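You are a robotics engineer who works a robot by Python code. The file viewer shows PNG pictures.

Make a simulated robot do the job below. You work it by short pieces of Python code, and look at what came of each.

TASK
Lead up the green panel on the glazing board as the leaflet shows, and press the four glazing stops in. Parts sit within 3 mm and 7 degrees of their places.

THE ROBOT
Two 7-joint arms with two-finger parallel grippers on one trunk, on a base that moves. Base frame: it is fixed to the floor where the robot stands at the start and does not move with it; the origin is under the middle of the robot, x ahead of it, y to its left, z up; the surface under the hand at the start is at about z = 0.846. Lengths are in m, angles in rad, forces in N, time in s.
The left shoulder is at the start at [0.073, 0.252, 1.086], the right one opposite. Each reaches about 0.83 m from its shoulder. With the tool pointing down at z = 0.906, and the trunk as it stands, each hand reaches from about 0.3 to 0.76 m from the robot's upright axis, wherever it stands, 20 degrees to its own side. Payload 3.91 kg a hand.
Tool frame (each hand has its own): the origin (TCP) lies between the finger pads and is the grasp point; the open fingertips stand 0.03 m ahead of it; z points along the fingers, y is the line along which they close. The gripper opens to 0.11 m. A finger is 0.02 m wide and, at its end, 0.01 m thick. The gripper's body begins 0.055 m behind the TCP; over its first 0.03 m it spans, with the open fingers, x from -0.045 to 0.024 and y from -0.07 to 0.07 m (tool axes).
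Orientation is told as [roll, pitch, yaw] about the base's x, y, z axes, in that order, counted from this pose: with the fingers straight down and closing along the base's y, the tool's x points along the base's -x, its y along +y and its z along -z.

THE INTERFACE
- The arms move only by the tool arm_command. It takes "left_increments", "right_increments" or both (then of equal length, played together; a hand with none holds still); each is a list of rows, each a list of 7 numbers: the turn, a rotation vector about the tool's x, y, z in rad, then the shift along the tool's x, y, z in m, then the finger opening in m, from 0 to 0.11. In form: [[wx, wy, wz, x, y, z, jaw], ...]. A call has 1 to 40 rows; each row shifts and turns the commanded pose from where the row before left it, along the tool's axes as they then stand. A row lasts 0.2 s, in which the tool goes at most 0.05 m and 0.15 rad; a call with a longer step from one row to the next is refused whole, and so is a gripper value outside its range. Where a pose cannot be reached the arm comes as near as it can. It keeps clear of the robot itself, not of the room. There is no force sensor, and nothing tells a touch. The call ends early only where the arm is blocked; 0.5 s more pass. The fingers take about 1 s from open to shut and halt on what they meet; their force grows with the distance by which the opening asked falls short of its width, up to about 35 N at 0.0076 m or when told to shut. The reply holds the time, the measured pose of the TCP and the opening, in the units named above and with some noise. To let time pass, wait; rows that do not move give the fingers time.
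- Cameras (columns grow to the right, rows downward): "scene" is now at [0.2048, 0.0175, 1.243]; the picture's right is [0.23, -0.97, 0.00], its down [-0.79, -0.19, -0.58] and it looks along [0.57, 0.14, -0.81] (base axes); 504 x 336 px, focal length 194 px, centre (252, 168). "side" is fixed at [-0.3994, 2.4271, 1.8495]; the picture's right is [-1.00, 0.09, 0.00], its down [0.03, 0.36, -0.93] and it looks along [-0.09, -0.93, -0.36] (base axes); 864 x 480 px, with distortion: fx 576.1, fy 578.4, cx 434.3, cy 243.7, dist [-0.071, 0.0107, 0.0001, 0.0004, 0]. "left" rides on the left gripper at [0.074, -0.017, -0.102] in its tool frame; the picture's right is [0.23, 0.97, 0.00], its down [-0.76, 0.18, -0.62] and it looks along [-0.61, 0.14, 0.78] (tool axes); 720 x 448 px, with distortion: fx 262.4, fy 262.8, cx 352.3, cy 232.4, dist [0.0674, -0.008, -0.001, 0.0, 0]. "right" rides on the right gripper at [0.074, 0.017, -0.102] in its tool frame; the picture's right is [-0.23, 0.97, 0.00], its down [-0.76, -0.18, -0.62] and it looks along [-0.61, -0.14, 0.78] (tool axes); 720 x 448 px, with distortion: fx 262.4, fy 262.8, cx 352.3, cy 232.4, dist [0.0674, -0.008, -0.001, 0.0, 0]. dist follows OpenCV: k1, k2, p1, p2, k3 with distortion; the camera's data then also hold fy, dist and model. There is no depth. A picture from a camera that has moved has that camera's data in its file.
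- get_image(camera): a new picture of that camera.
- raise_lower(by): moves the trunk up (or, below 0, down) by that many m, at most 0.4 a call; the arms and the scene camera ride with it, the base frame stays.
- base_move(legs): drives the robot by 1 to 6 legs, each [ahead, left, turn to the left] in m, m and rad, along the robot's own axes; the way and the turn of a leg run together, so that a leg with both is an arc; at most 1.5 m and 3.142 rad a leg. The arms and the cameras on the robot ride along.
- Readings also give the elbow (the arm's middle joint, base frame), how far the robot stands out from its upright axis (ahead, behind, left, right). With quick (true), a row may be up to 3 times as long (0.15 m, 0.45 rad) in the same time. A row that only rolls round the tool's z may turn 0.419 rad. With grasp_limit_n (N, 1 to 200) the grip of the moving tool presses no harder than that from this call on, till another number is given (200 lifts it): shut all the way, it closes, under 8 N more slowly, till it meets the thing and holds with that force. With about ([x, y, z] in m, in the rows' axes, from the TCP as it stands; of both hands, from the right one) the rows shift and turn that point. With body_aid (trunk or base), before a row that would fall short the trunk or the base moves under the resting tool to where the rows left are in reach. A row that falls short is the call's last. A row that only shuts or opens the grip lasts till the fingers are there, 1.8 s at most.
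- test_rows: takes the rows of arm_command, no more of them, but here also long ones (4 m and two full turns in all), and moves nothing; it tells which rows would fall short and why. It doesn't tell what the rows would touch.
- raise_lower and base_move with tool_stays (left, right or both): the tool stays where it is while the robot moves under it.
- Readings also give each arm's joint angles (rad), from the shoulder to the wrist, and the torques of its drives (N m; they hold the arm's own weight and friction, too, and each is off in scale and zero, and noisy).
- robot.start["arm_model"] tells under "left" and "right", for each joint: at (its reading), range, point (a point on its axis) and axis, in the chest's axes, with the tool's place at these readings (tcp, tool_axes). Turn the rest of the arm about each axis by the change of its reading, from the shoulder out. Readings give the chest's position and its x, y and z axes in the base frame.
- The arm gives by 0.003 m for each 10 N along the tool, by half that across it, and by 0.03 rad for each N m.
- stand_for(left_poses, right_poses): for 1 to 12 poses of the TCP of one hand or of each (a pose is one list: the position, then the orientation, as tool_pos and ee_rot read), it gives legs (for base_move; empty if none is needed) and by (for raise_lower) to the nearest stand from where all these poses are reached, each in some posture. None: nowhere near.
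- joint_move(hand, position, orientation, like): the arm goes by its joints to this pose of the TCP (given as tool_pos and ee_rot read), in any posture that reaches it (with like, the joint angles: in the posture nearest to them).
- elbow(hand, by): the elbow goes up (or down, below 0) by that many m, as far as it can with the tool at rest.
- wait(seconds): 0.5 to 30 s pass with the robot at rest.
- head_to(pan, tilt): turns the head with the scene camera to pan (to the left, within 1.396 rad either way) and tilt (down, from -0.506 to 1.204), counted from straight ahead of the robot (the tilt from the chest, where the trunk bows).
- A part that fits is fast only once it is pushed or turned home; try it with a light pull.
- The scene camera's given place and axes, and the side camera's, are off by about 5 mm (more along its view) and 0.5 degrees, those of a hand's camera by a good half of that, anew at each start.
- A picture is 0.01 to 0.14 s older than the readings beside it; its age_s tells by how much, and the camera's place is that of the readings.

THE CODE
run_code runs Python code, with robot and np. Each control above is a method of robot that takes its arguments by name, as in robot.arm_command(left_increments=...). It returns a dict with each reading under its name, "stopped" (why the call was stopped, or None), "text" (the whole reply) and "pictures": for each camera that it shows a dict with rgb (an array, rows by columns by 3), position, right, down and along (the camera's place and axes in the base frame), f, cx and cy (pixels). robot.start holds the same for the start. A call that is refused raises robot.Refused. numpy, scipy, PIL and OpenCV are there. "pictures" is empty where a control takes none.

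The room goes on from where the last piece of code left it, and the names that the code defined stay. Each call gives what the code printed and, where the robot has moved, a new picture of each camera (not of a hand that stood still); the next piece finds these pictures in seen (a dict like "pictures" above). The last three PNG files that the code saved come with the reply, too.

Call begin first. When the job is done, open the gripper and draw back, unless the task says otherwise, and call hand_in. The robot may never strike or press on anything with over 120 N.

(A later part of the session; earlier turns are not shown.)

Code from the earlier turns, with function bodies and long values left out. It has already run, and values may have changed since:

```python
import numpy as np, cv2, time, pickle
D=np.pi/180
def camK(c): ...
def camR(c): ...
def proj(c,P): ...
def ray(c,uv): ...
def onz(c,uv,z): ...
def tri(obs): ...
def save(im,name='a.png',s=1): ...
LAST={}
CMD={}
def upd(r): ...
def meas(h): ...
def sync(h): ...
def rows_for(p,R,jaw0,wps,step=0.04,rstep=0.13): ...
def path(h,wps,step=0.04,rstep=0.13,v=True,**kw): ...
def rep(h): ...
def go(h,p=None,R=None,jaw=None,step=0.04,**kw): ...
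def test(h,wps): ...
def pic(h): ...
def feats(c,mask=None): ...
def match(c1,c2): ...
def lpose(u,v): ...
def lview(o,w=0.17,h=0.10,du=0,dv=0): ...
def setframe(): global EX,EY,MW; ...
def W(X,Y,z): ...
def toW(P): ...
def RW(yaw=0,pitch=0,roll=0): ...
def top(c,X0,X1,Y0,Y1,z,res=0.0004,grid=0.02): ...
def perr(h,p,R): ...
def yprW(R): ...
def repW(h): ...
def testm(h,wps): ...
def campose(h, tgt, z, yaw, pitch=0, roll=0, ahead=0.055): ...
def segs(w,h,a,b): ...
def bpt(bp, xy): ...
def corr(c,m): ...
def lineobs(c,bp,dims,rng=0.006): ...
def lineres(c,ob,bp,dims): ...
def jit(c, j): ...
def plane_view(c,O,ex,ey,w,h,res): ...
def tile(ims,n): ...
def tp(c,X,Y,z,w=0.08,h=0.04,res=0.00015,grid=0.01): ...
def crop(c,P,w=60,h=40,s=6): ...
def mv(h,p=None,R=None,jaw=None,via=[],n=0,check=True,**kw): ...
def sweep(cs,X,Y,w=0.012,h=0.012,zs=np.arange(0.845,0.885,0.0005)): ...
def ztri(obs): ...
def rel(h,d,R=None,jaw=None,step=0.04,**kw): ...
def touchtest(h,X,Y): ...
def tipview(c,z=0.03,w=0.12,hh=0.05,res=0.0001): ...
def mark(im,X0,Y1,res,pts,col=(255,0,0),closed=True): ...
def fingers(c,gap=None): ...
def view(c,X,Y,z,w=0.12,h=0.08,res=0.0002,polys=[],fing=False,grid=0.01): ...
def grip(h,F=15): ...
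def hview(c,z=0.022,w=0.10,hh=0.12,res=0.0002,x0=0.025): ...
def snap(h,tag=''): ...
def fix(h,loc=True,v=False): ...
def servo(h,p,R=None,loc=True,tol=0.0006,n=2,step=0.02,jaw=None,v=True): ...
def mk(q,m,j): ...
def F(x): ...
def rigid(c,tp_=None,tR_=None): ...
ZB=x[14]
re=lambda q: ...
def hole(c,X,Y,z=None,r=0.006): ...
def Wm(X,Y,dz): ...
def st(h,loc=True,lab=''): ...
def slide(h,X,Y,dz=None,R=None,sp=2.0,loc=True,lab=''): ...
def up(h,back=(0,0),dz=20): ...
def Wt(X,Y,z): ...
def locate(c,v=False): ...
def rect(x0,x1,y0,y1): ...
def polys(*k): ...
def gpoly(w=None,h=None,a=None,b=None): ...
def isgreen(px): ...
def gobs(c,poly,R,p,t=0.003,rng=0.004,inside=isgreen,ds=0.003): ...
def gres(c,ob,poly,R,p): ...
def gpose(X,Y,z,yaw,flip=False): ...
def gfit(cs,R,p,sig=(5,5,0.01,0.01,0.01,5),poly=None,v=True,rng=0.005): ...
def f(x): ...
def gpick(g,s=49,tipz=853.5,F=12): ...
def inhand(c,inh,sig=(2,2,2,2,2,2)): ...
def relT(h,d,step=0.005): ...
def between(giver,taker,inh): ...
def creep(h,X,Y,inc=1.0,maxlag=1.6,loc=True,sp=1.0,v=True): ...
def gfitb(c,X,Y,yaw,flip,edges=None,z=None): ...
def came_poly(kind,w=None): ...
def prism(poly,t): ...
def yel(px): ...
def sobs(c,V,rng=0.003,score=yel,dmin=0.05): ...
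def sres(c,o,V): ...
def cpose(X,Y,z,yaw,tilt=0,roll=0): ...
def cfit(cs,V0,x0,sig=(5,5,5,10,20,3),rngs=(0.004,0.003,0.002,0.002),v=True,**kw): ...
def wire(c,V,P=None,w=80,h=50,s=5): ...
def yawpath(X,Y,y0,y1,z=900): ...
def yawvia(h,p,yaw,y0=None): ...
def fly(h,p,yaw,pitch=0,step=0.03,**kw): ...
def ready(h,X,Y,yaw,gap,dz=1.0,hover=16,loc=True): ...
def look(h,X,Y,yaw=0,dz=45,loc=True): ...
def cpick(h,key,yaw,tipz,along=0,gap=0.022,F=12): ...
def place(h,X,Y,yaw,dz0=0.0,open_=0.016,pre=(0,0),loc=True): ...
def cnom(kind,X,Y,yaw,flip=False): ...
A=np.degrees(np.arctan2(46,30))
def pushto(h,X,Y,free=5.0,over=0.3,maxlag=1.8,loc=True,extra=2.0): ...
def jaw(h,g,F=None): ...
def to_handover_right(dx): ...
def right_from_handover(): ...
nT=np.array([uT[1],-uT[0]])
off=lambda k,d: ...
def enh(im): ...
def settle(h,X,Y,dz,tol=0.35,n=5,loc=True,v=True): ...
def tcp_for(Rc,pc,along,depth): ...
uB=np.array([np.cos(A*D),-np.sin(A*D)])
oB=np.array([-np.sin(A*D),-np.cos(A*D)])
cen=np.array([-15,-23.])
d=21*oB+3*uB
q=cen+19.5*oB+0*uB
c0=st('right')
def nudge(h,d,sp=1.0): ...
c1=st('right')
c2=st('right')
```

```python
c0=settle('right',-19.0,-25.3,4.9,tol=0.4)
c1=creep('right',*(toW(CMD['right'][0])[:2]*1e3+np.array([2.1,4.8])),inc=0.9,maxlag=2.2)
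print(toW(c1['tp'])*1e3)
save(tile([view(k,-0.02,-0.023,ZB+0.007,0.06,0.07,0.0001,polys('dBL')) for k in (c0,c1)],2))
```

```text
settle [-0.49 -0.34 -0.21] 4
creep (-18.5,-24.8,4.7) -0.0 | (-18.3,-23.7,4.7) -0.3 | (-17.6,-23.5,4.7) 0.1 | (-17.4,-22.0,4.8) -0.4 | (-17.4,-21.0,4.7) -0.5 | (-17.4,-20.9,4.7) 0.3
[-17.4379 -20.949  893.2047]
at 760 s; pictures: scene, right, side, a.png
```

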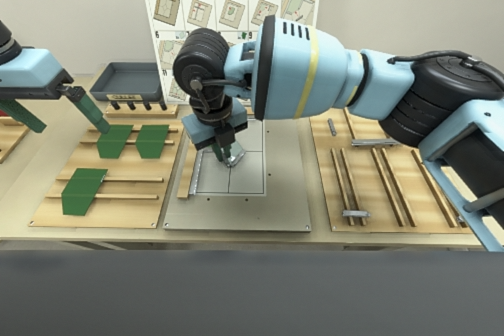

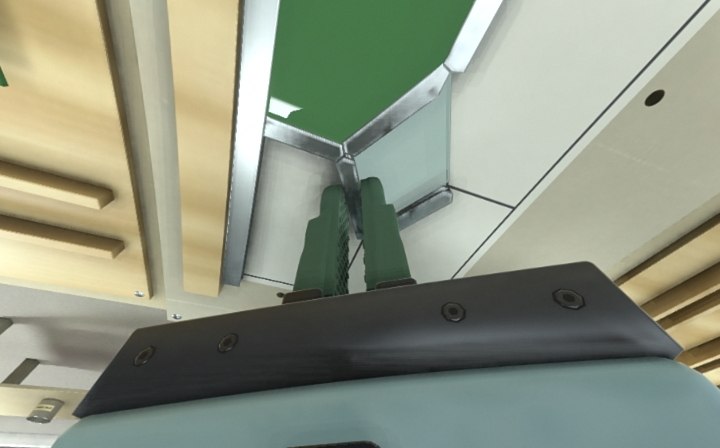

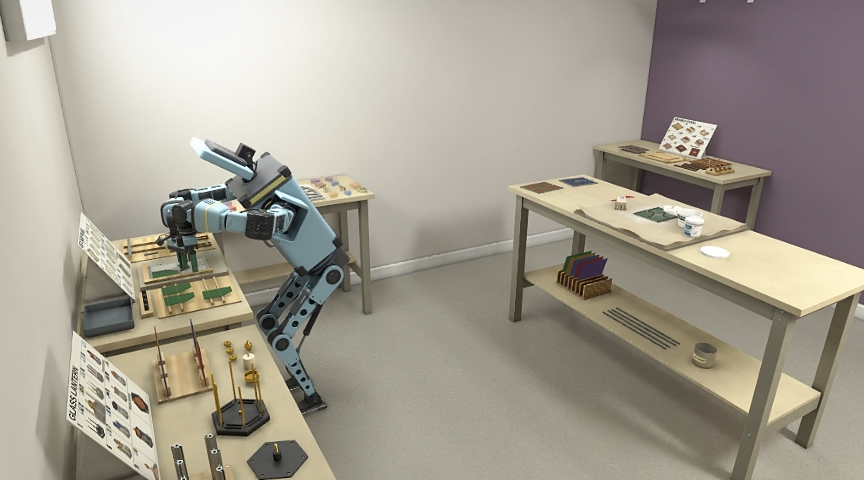

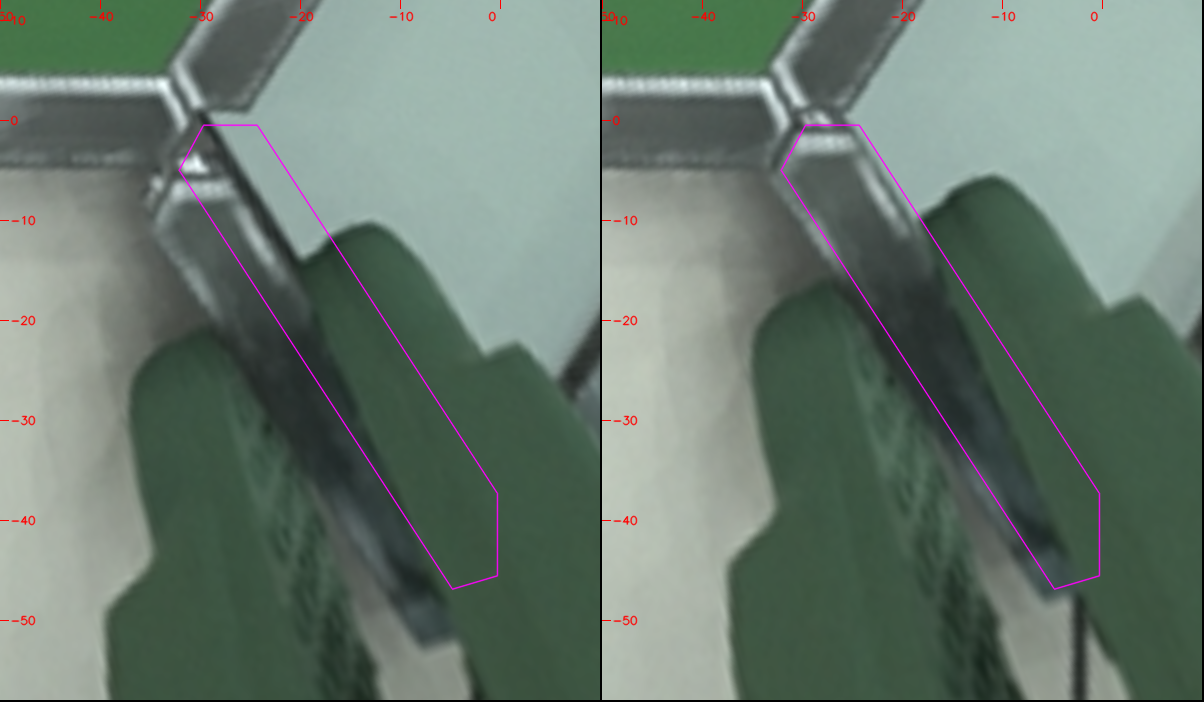

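```python
c0=settle('right',-16.9,-20.2,4.8,tol=0.35,n=3)
jaw('right',0.016); up('right',dz=20)
c2=look('right',0,-35,-180,40)
save(view(c2,0.0,0.0,ZB+0.007,0.10,0.11,0.000125,polys('dBR','dTL','dBL','hL','vT','dia')))
```

```text
settle [-0.3   0.36 -0.07] 2
at 765 s; pictures: scene, right, side, a.png
```

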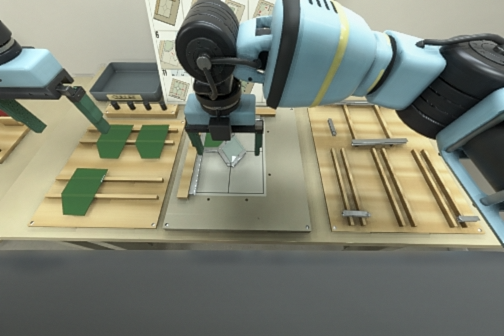

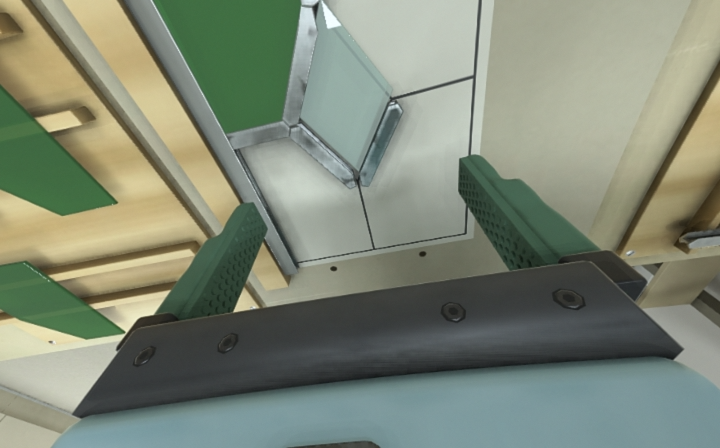

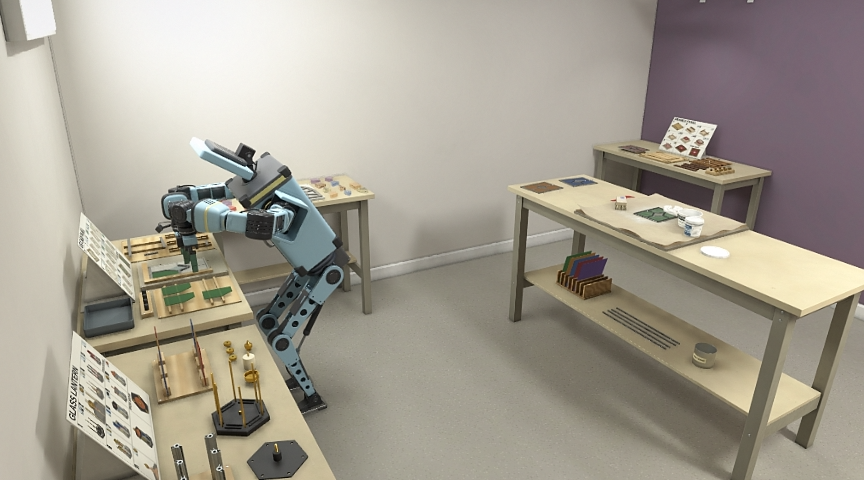

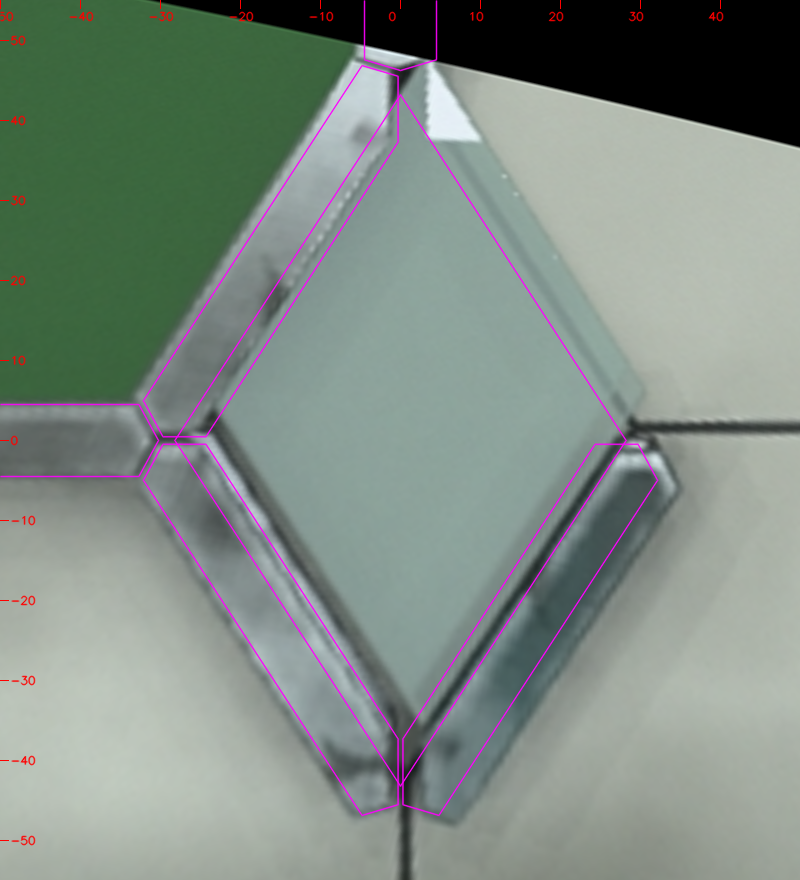

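```python
mB=-oB
q=-0.5*mB+2*uB
ready('right',*q,-146.9,0.070,dz=0.9); c0=settle('right',*q,0.8,tol=0.45,n=3)
jaw('right',0.060,F=7); c1=st('right')
save(tile([view(k,0.0,0.0,ZB+0.004,0.10,0.11,0.00016,polys('dBL','dia'),fing=True) for k in (c0,c1)],2))
```

```text
ready right tip (1.2 -2.2 0.6) lag (0.5 -0.3 -0.3) ypr [-146.9   -0.3   -0. ] gap 69.8
settle [ 0.36  0.69 -0.03] 2
 right tip (1.1 -1.2 1.4) lag (0.8 0.2 0.3) ypr [-146.9   -0.2   -0. ] gap 61.1
at 774 s; pictures: scene, right, side, a.png
```

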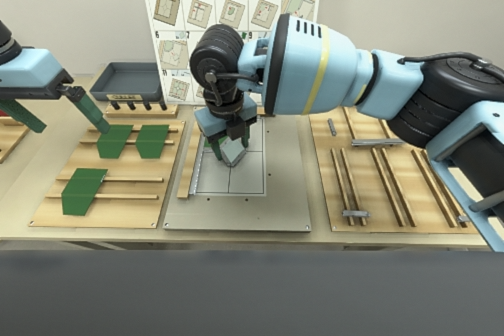

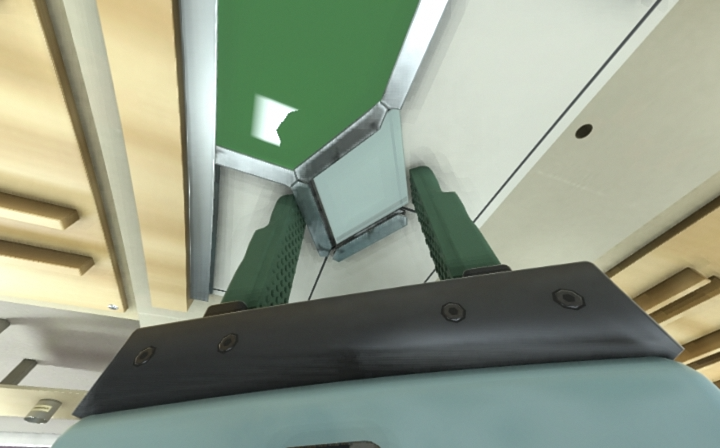

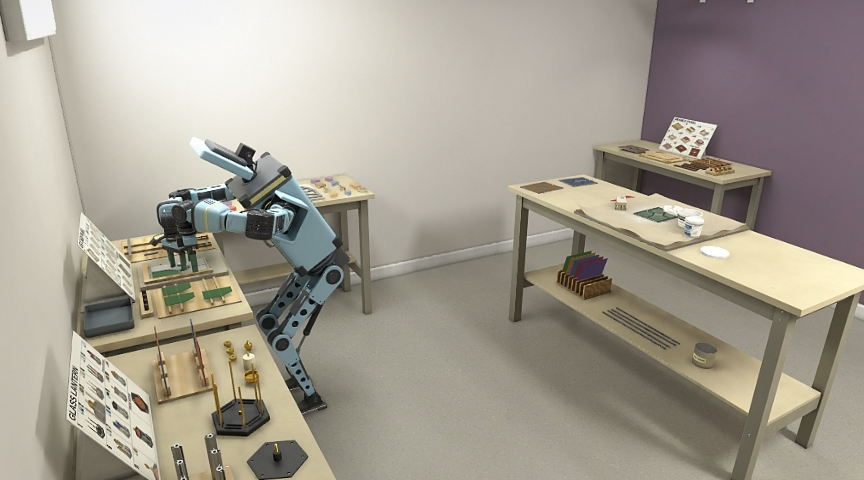

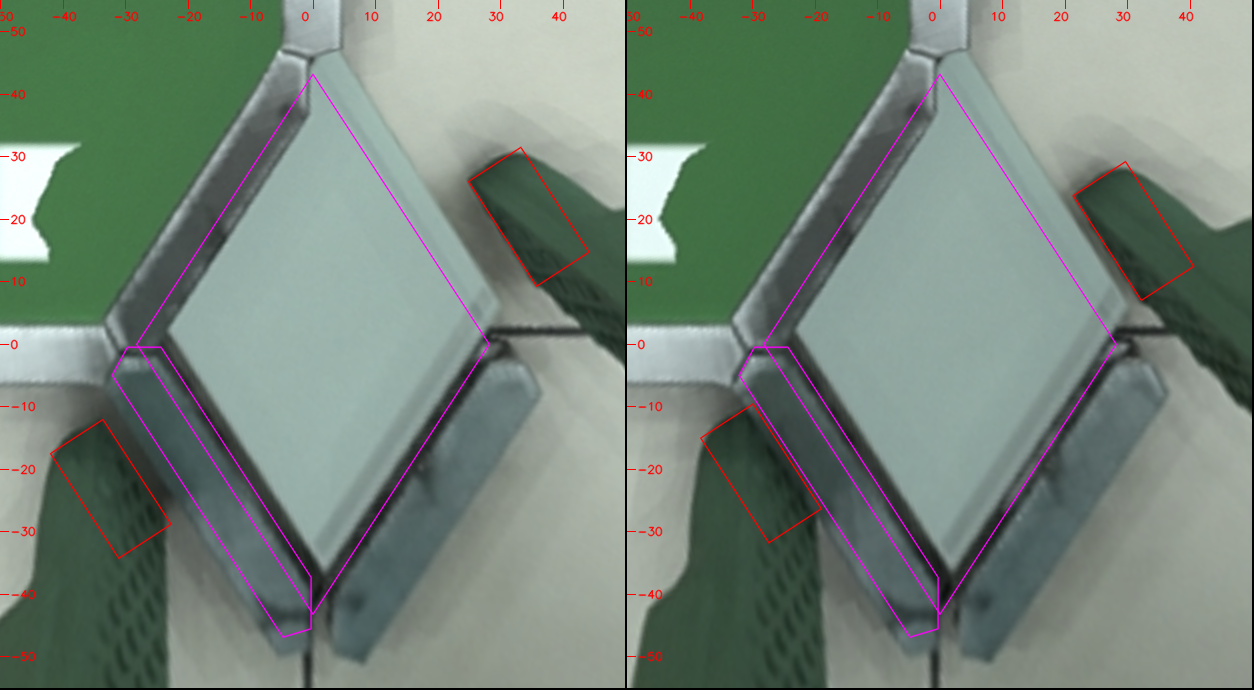

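```python
q=-3.2*mB+2*uB
c0=settle('right',*q,0.8,tol=0.45,n=4)
grip('right',6); c1=st('right')
save(tile([view(k,0.0,0.0,ZB+0.005,0.10,0.11,0.00016,polys('dBL','dia'),fing=True) for k in (c0,c1)],2))
```

```text
settle [-0.41 -0.02 -0.45] 3
grip gap 52.0 None
 right tip (-1.8 -3.4 1.3) lag (0.5 -0.0 0.4) ypr [-146.9   -0.1   -0.2] gap 52.0
at 782 s; pictures: scene, right, side, a.png
```

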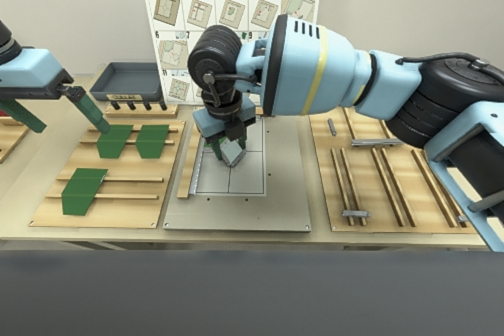

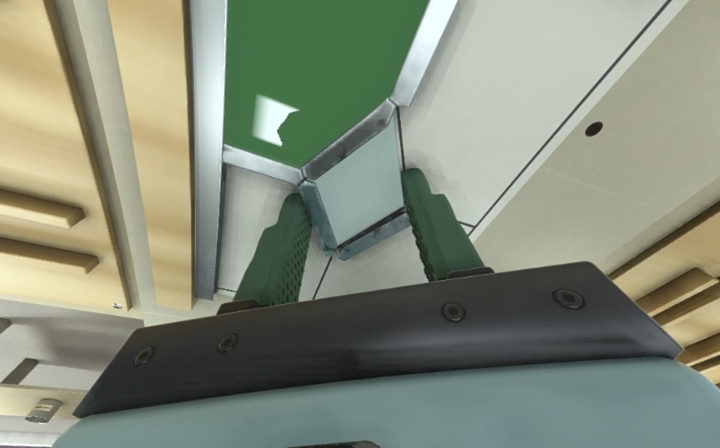

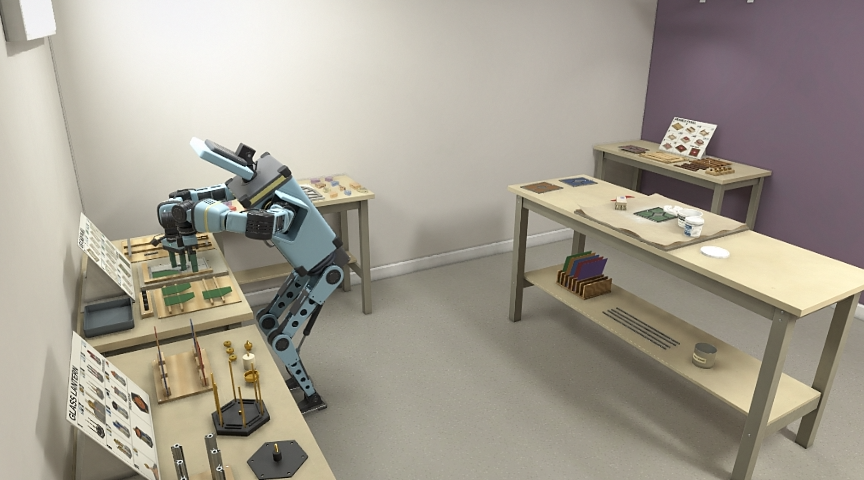

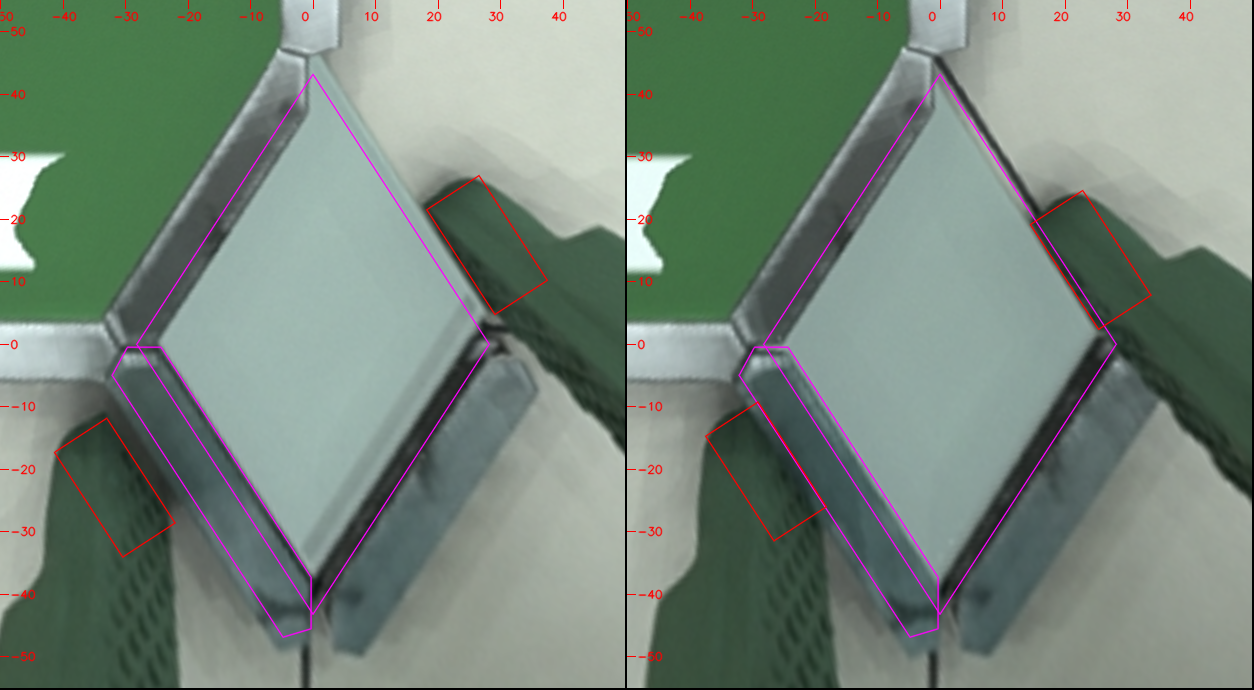

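```python
t=toW(c1['tp'])[:2]*1e3
c0=settle('right',t[0]+0.7,t[1]-0.4,1.1,tol=0.3,n=4)
jaw('right',0.062); up('right',dz=22)
cen=np.array([15,-23.])
ready('right',*(cen+23*nT),A-180,0.018,dz=1.0)
c,u=pushto('right',*(cen+14.2*nT),free=3.5,over=0.0)
up('right',-4*u,22)
c2=look('right',0,-20,-180,45)
save(view(c2,0.0,0.0,ZB+0.007,0.10,0.11,0.000125,polys('dBR','dTL','dBL','hL','vT')))
```

```text
settle [0.54 0.01 0.22] 3
ready right tip (34.2 -35.3 1.3) lag (-0.1 0.3 0.3) ypr [-123.2   -0.1    0. ] gap 19.6
push (30.2,-32.9,1.3) lag0 0.5 2.5/-0.5 1.7/-0.3 1.2/0.2 -0.4/-0.3 end (26.9,-30.0,-0.1)
at 806 s; pictures: scene, right, side, a.png
```

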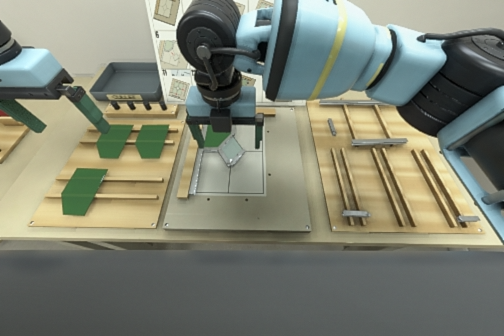

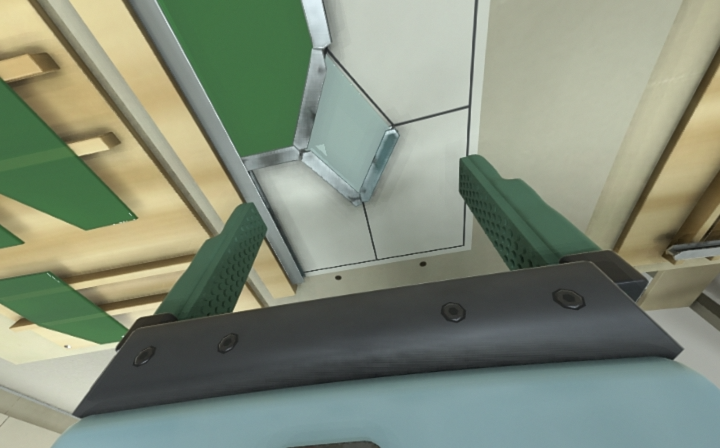

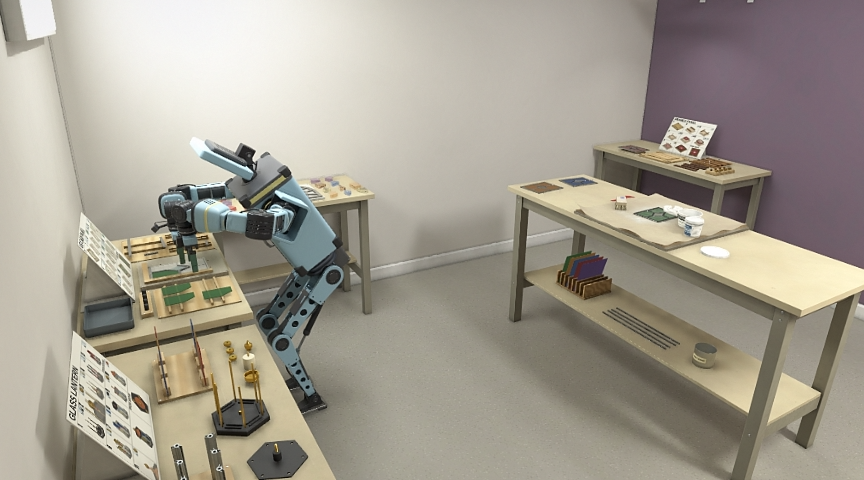

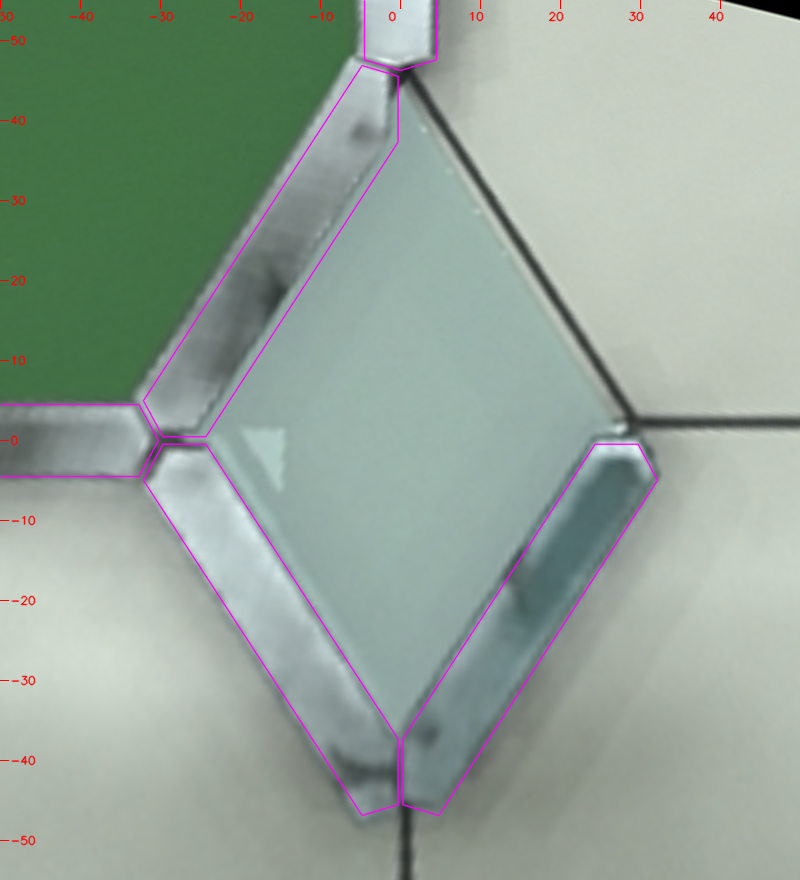

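```python
fly('right',Wt(200,-120,915),-92.3)
print(testm('right',[(Wm(60,0,40),RW(-92)),(Wm(40,30,40),RW(-30)),(Wm(33,35,30),RW(33.1)),(Wm(33,35,0),RW(33.1))]))
c1,c2=cpick('right','d1',-92.3,857.8)
```

```text
every row is in reach
right servo [ 258.  -152.5  904.8] [-92.5  -0.1  -0.1] err [-0.5  1.2  0.6] it 1 gap 22.9
[ 258.6 -154.   862.2   -2.1    0.    -0. ] [62] rms 0.29 mean 0.21
right true [ 258.5 -153.7  887.9] [-92.5  -0.1  -0.1] err [-0.1  0.4  0.1] gap 22.9
grip gap 9.3 None
right true [ 258.5 -153.6  887.8] [-92.5  -0.1  -0.1] err [-0.1  0.5  0. ] gap 9.3
top face at tool z 21.9
at 822 s; pictures: scene, right, side, a.png
```

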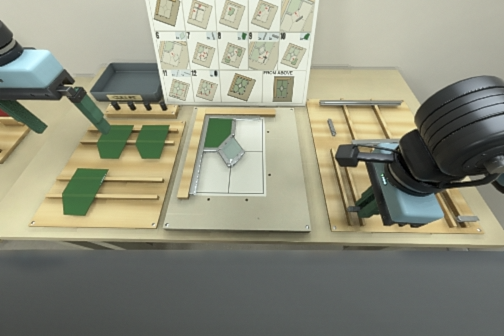

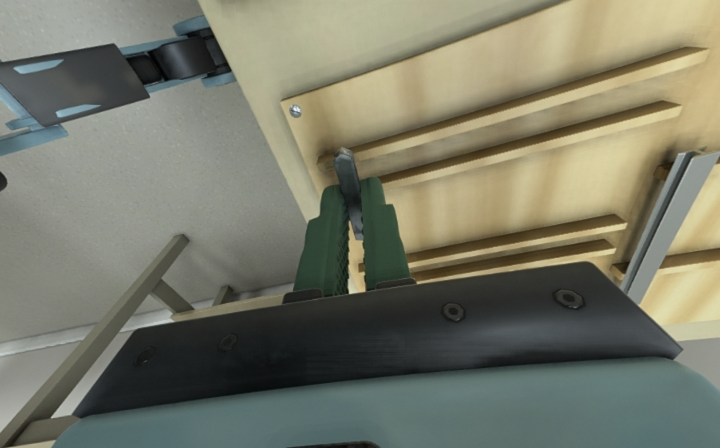

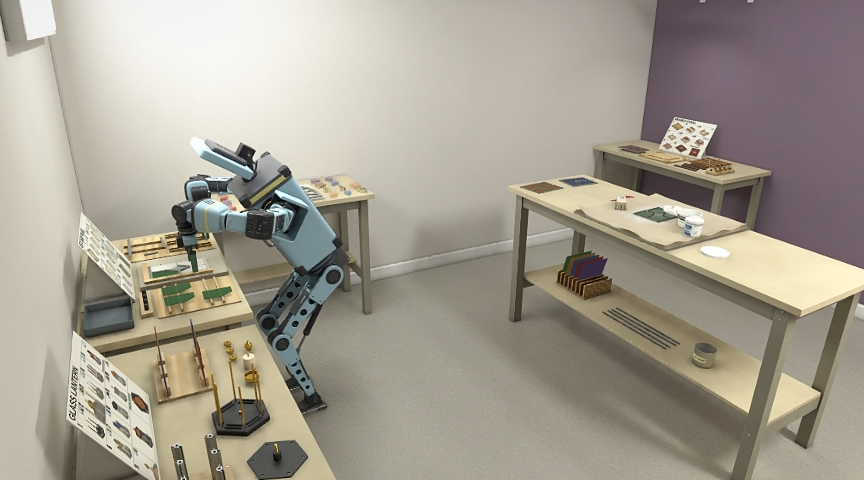

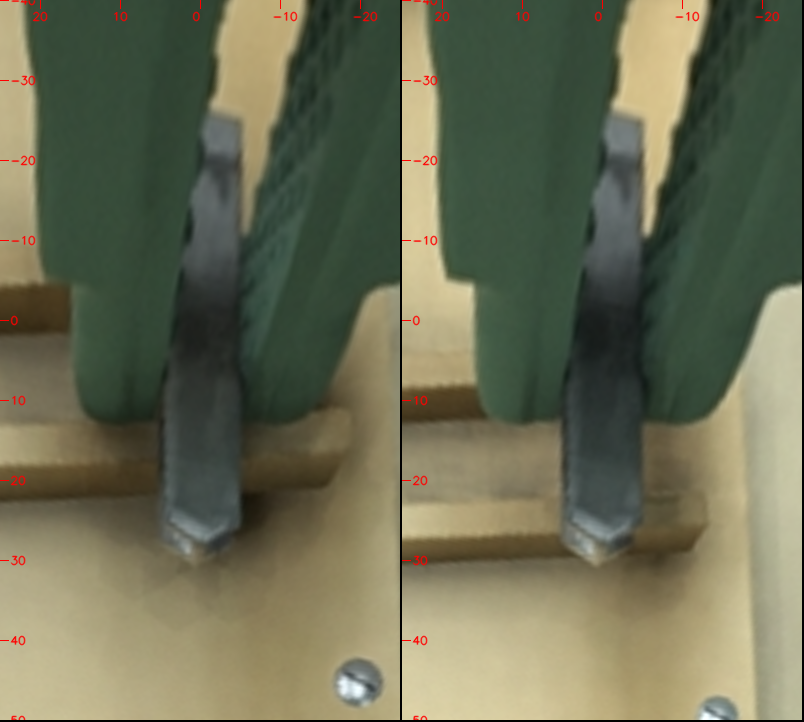

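```python
rel('right',(0,0,20),step=0.015); fly('right',Wm(100,-10,45),-30)
cen=np.array([15,23.]); d=20*mB+0.8*uB
c=place('right',*(cen+d),33.1)
c2=look('right',30,35,-56.9,35)
save(tile([view(k,0.022,0.028,ZB+0.007,0.08,0.08,0.000125,polys('dTR')+[off('dTR',d)]) for k in (c,c2)],2))
```

```text
place right tip (33.1 32.7 -0.6) lag (0.9 -0.6 -0.3) ypr [33.   0.1 -0.3] gap 9.3
at 837 s; pictures: scene, right, side, a.png
```

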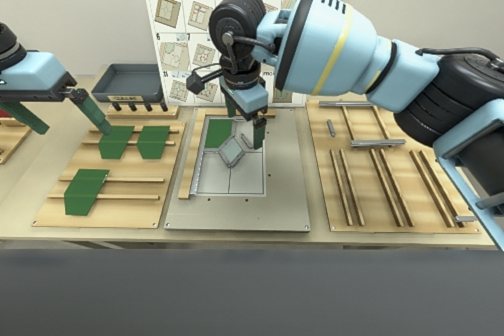

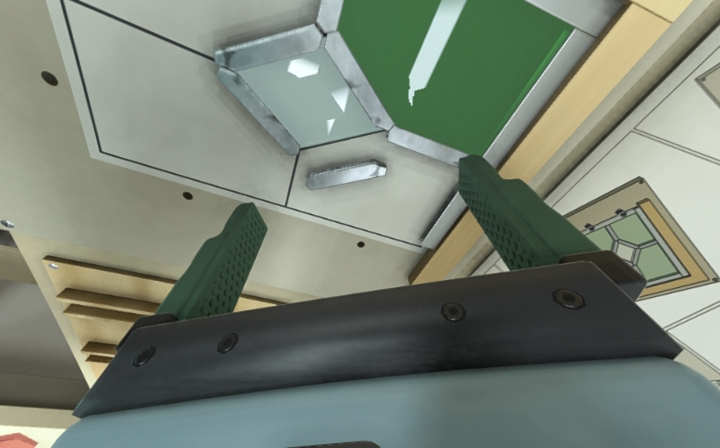

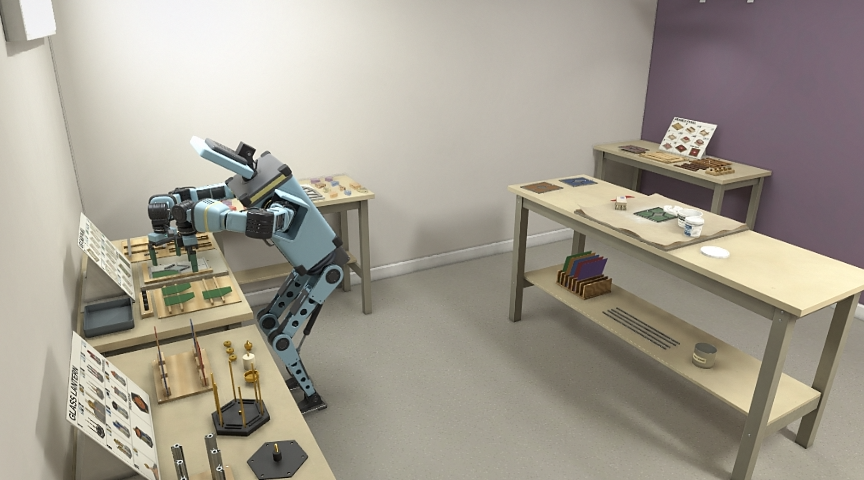

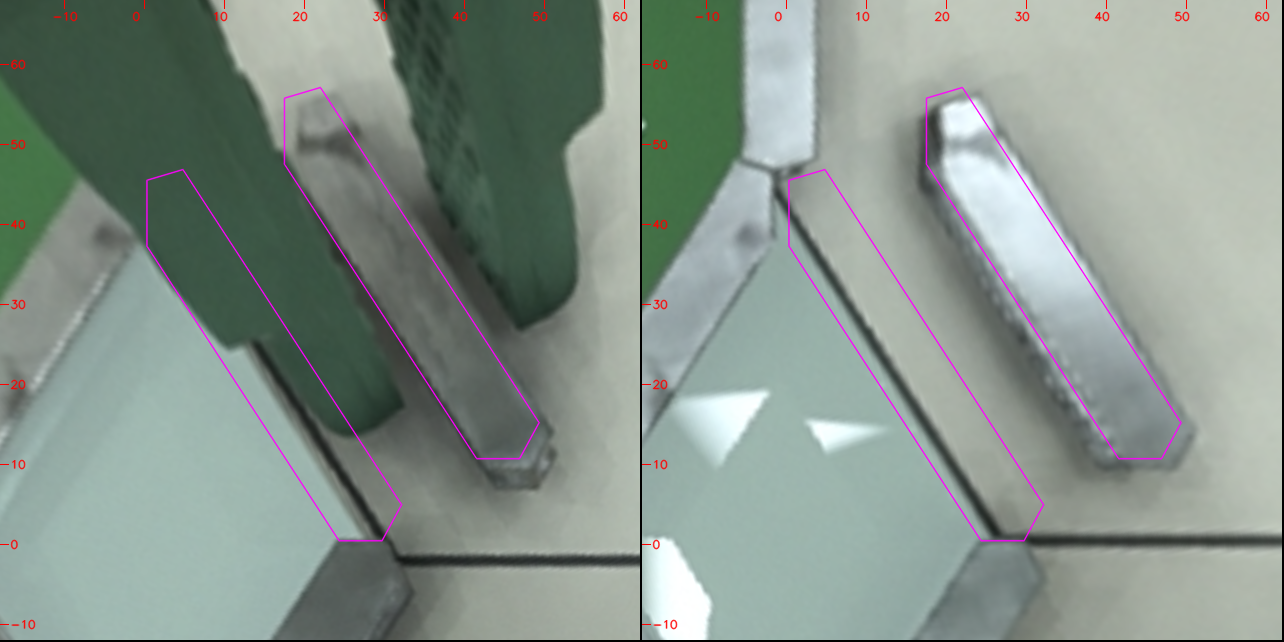

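```python
q=cen+20.6*mB+2.5*uB
ready('right',*q,-146.9,0.017,dz=1.0); c0=settle('right',*q,0.9,tol=0.4,n=3)
grip('right',6); c0=st('right'); t=toW(c0['tp'])[:2]*1e3
c1=settle('right',*(t-2.0*uB-1.0*mB),0.9,tol=0.3,n=5)
jaw('right',0.016); c2=fix('right'); up('right',dz=20)
d=19.6*mB+0.5*uB
save(tile([view(k,0.025,0.03,ZB+0.007,0.07,0.08,0.000125,polys('dTR')+[off('dTR',d)]) for k in (c0,c2)],2))
```

```text
ready right tip (34.1 32.4 1.3) lag (0.5 0.2 0.3) ypr [-146.9    0.3   -0.1] gap 16.9
settle [-0.51  0.17  0.09] 2
grip gap 8.6 None
 right tip (34.0 32.3 1.0) lag (0.8 -0.2 -0.5) ypr [-147.     0.3   -0. ] gap 8.6
settle [0.4  0.24 0.14] 4
at 856 s; pictures: scene, right, side, a.png
```

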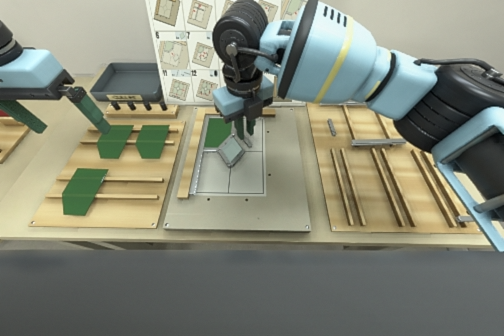

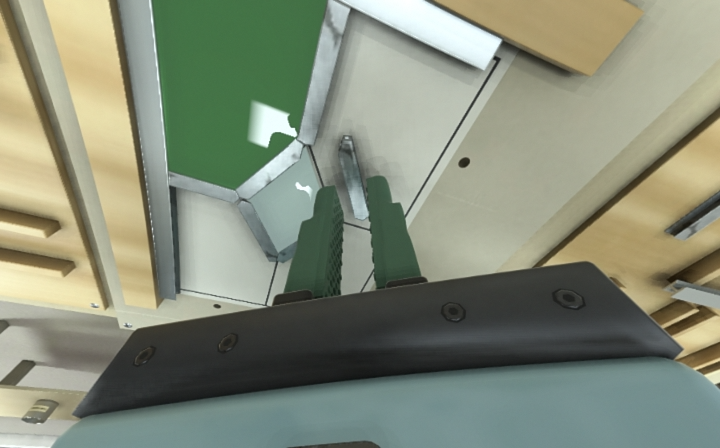

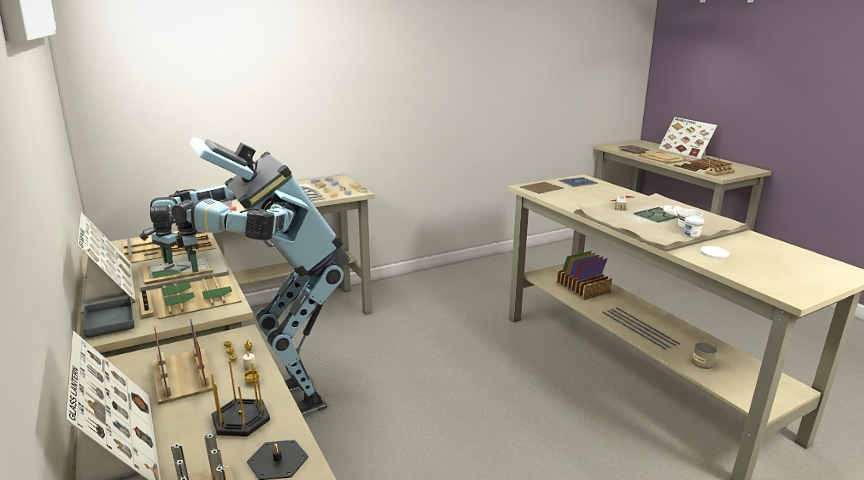

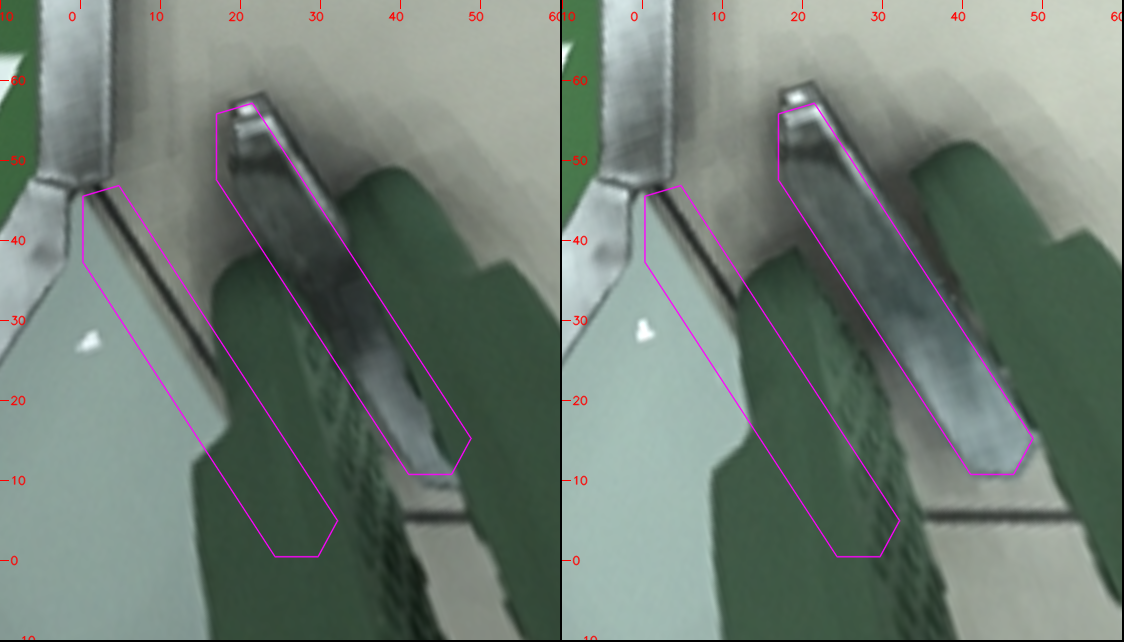

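```python
ready('right',*(cen+40*mB+1*uB),-56.9,0.018,dz=1.0)
c,u=pushto('right',*(cen+(14.6+5)*mB+1*uB),free=1.5,over=0.0)
save(view(c,0.01,0.015,ZB+0.007,0.09,0.09,0.000125,polys('dTR','dBL')))
```

```text
ready right tip (49.6 43.8 1.1) lag (0.6 -0.2 0.1) ypr [-57.   -0.3   0. ] gap 17.5
push (32.6,33.8,1.0) lag0 -0.5 -0.4/-0.4 end (31.5,32.9,1.1)
at 866 s; pictures: scene, right, side, a.png
```

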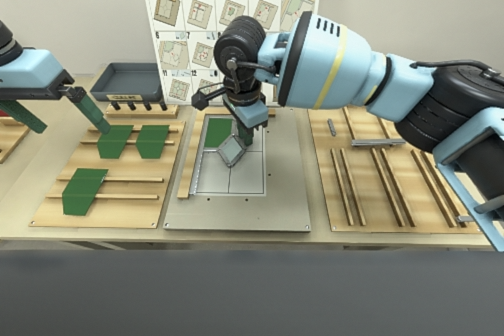

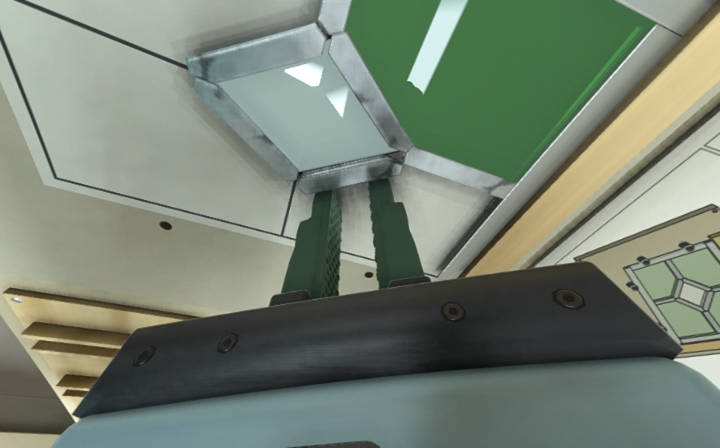

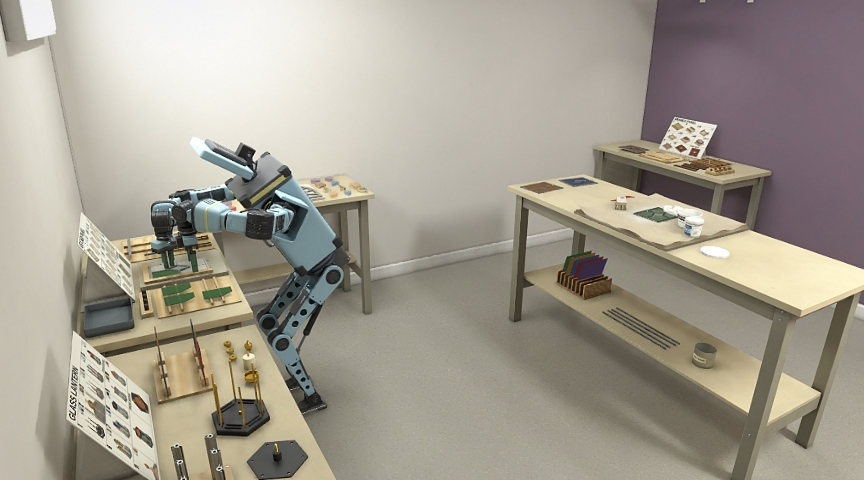

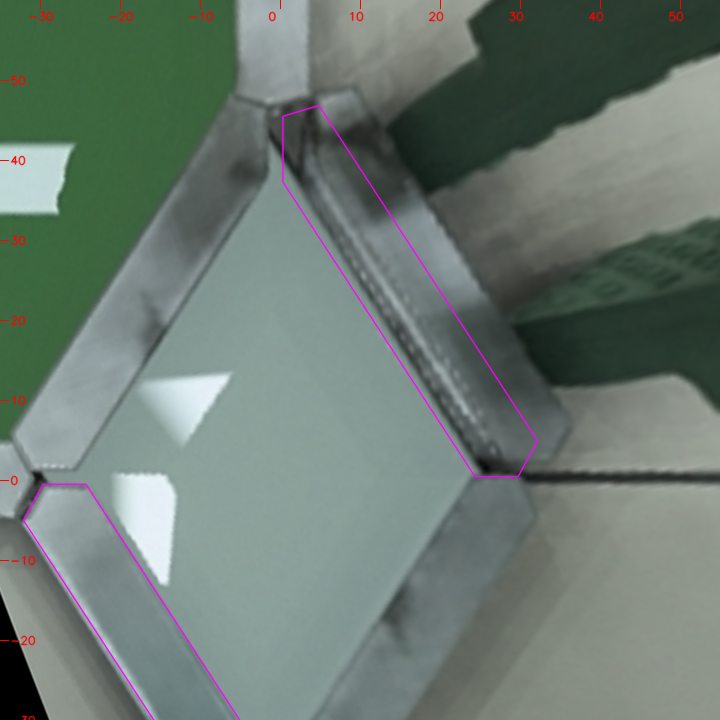

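```python
c,u=pushto('right',*(cen+14.5*mB+0.2*uB),free=3.8,over=0.0)
up('right',-4*u,22)
c2=look('right',0,-20,-180,45); c3=look('right',10,20,0,45)
save(tile([view(k,0.0,0.0,ZB+0.007,0.10,0.11,0.000125,polys('dBR','dTL','dBL','dTR','hL','vT')) for k in (c2,c3)],2))
```

```text
push (30.4,32.1,1.1) lag0 -0.4 2.5/0.1 1.3/-0.1 0.3/-0.1 -1.0/-0.9 end (26.4,30.2,1.1)
at 881 s; pictures: scene, right, side, a.png
```

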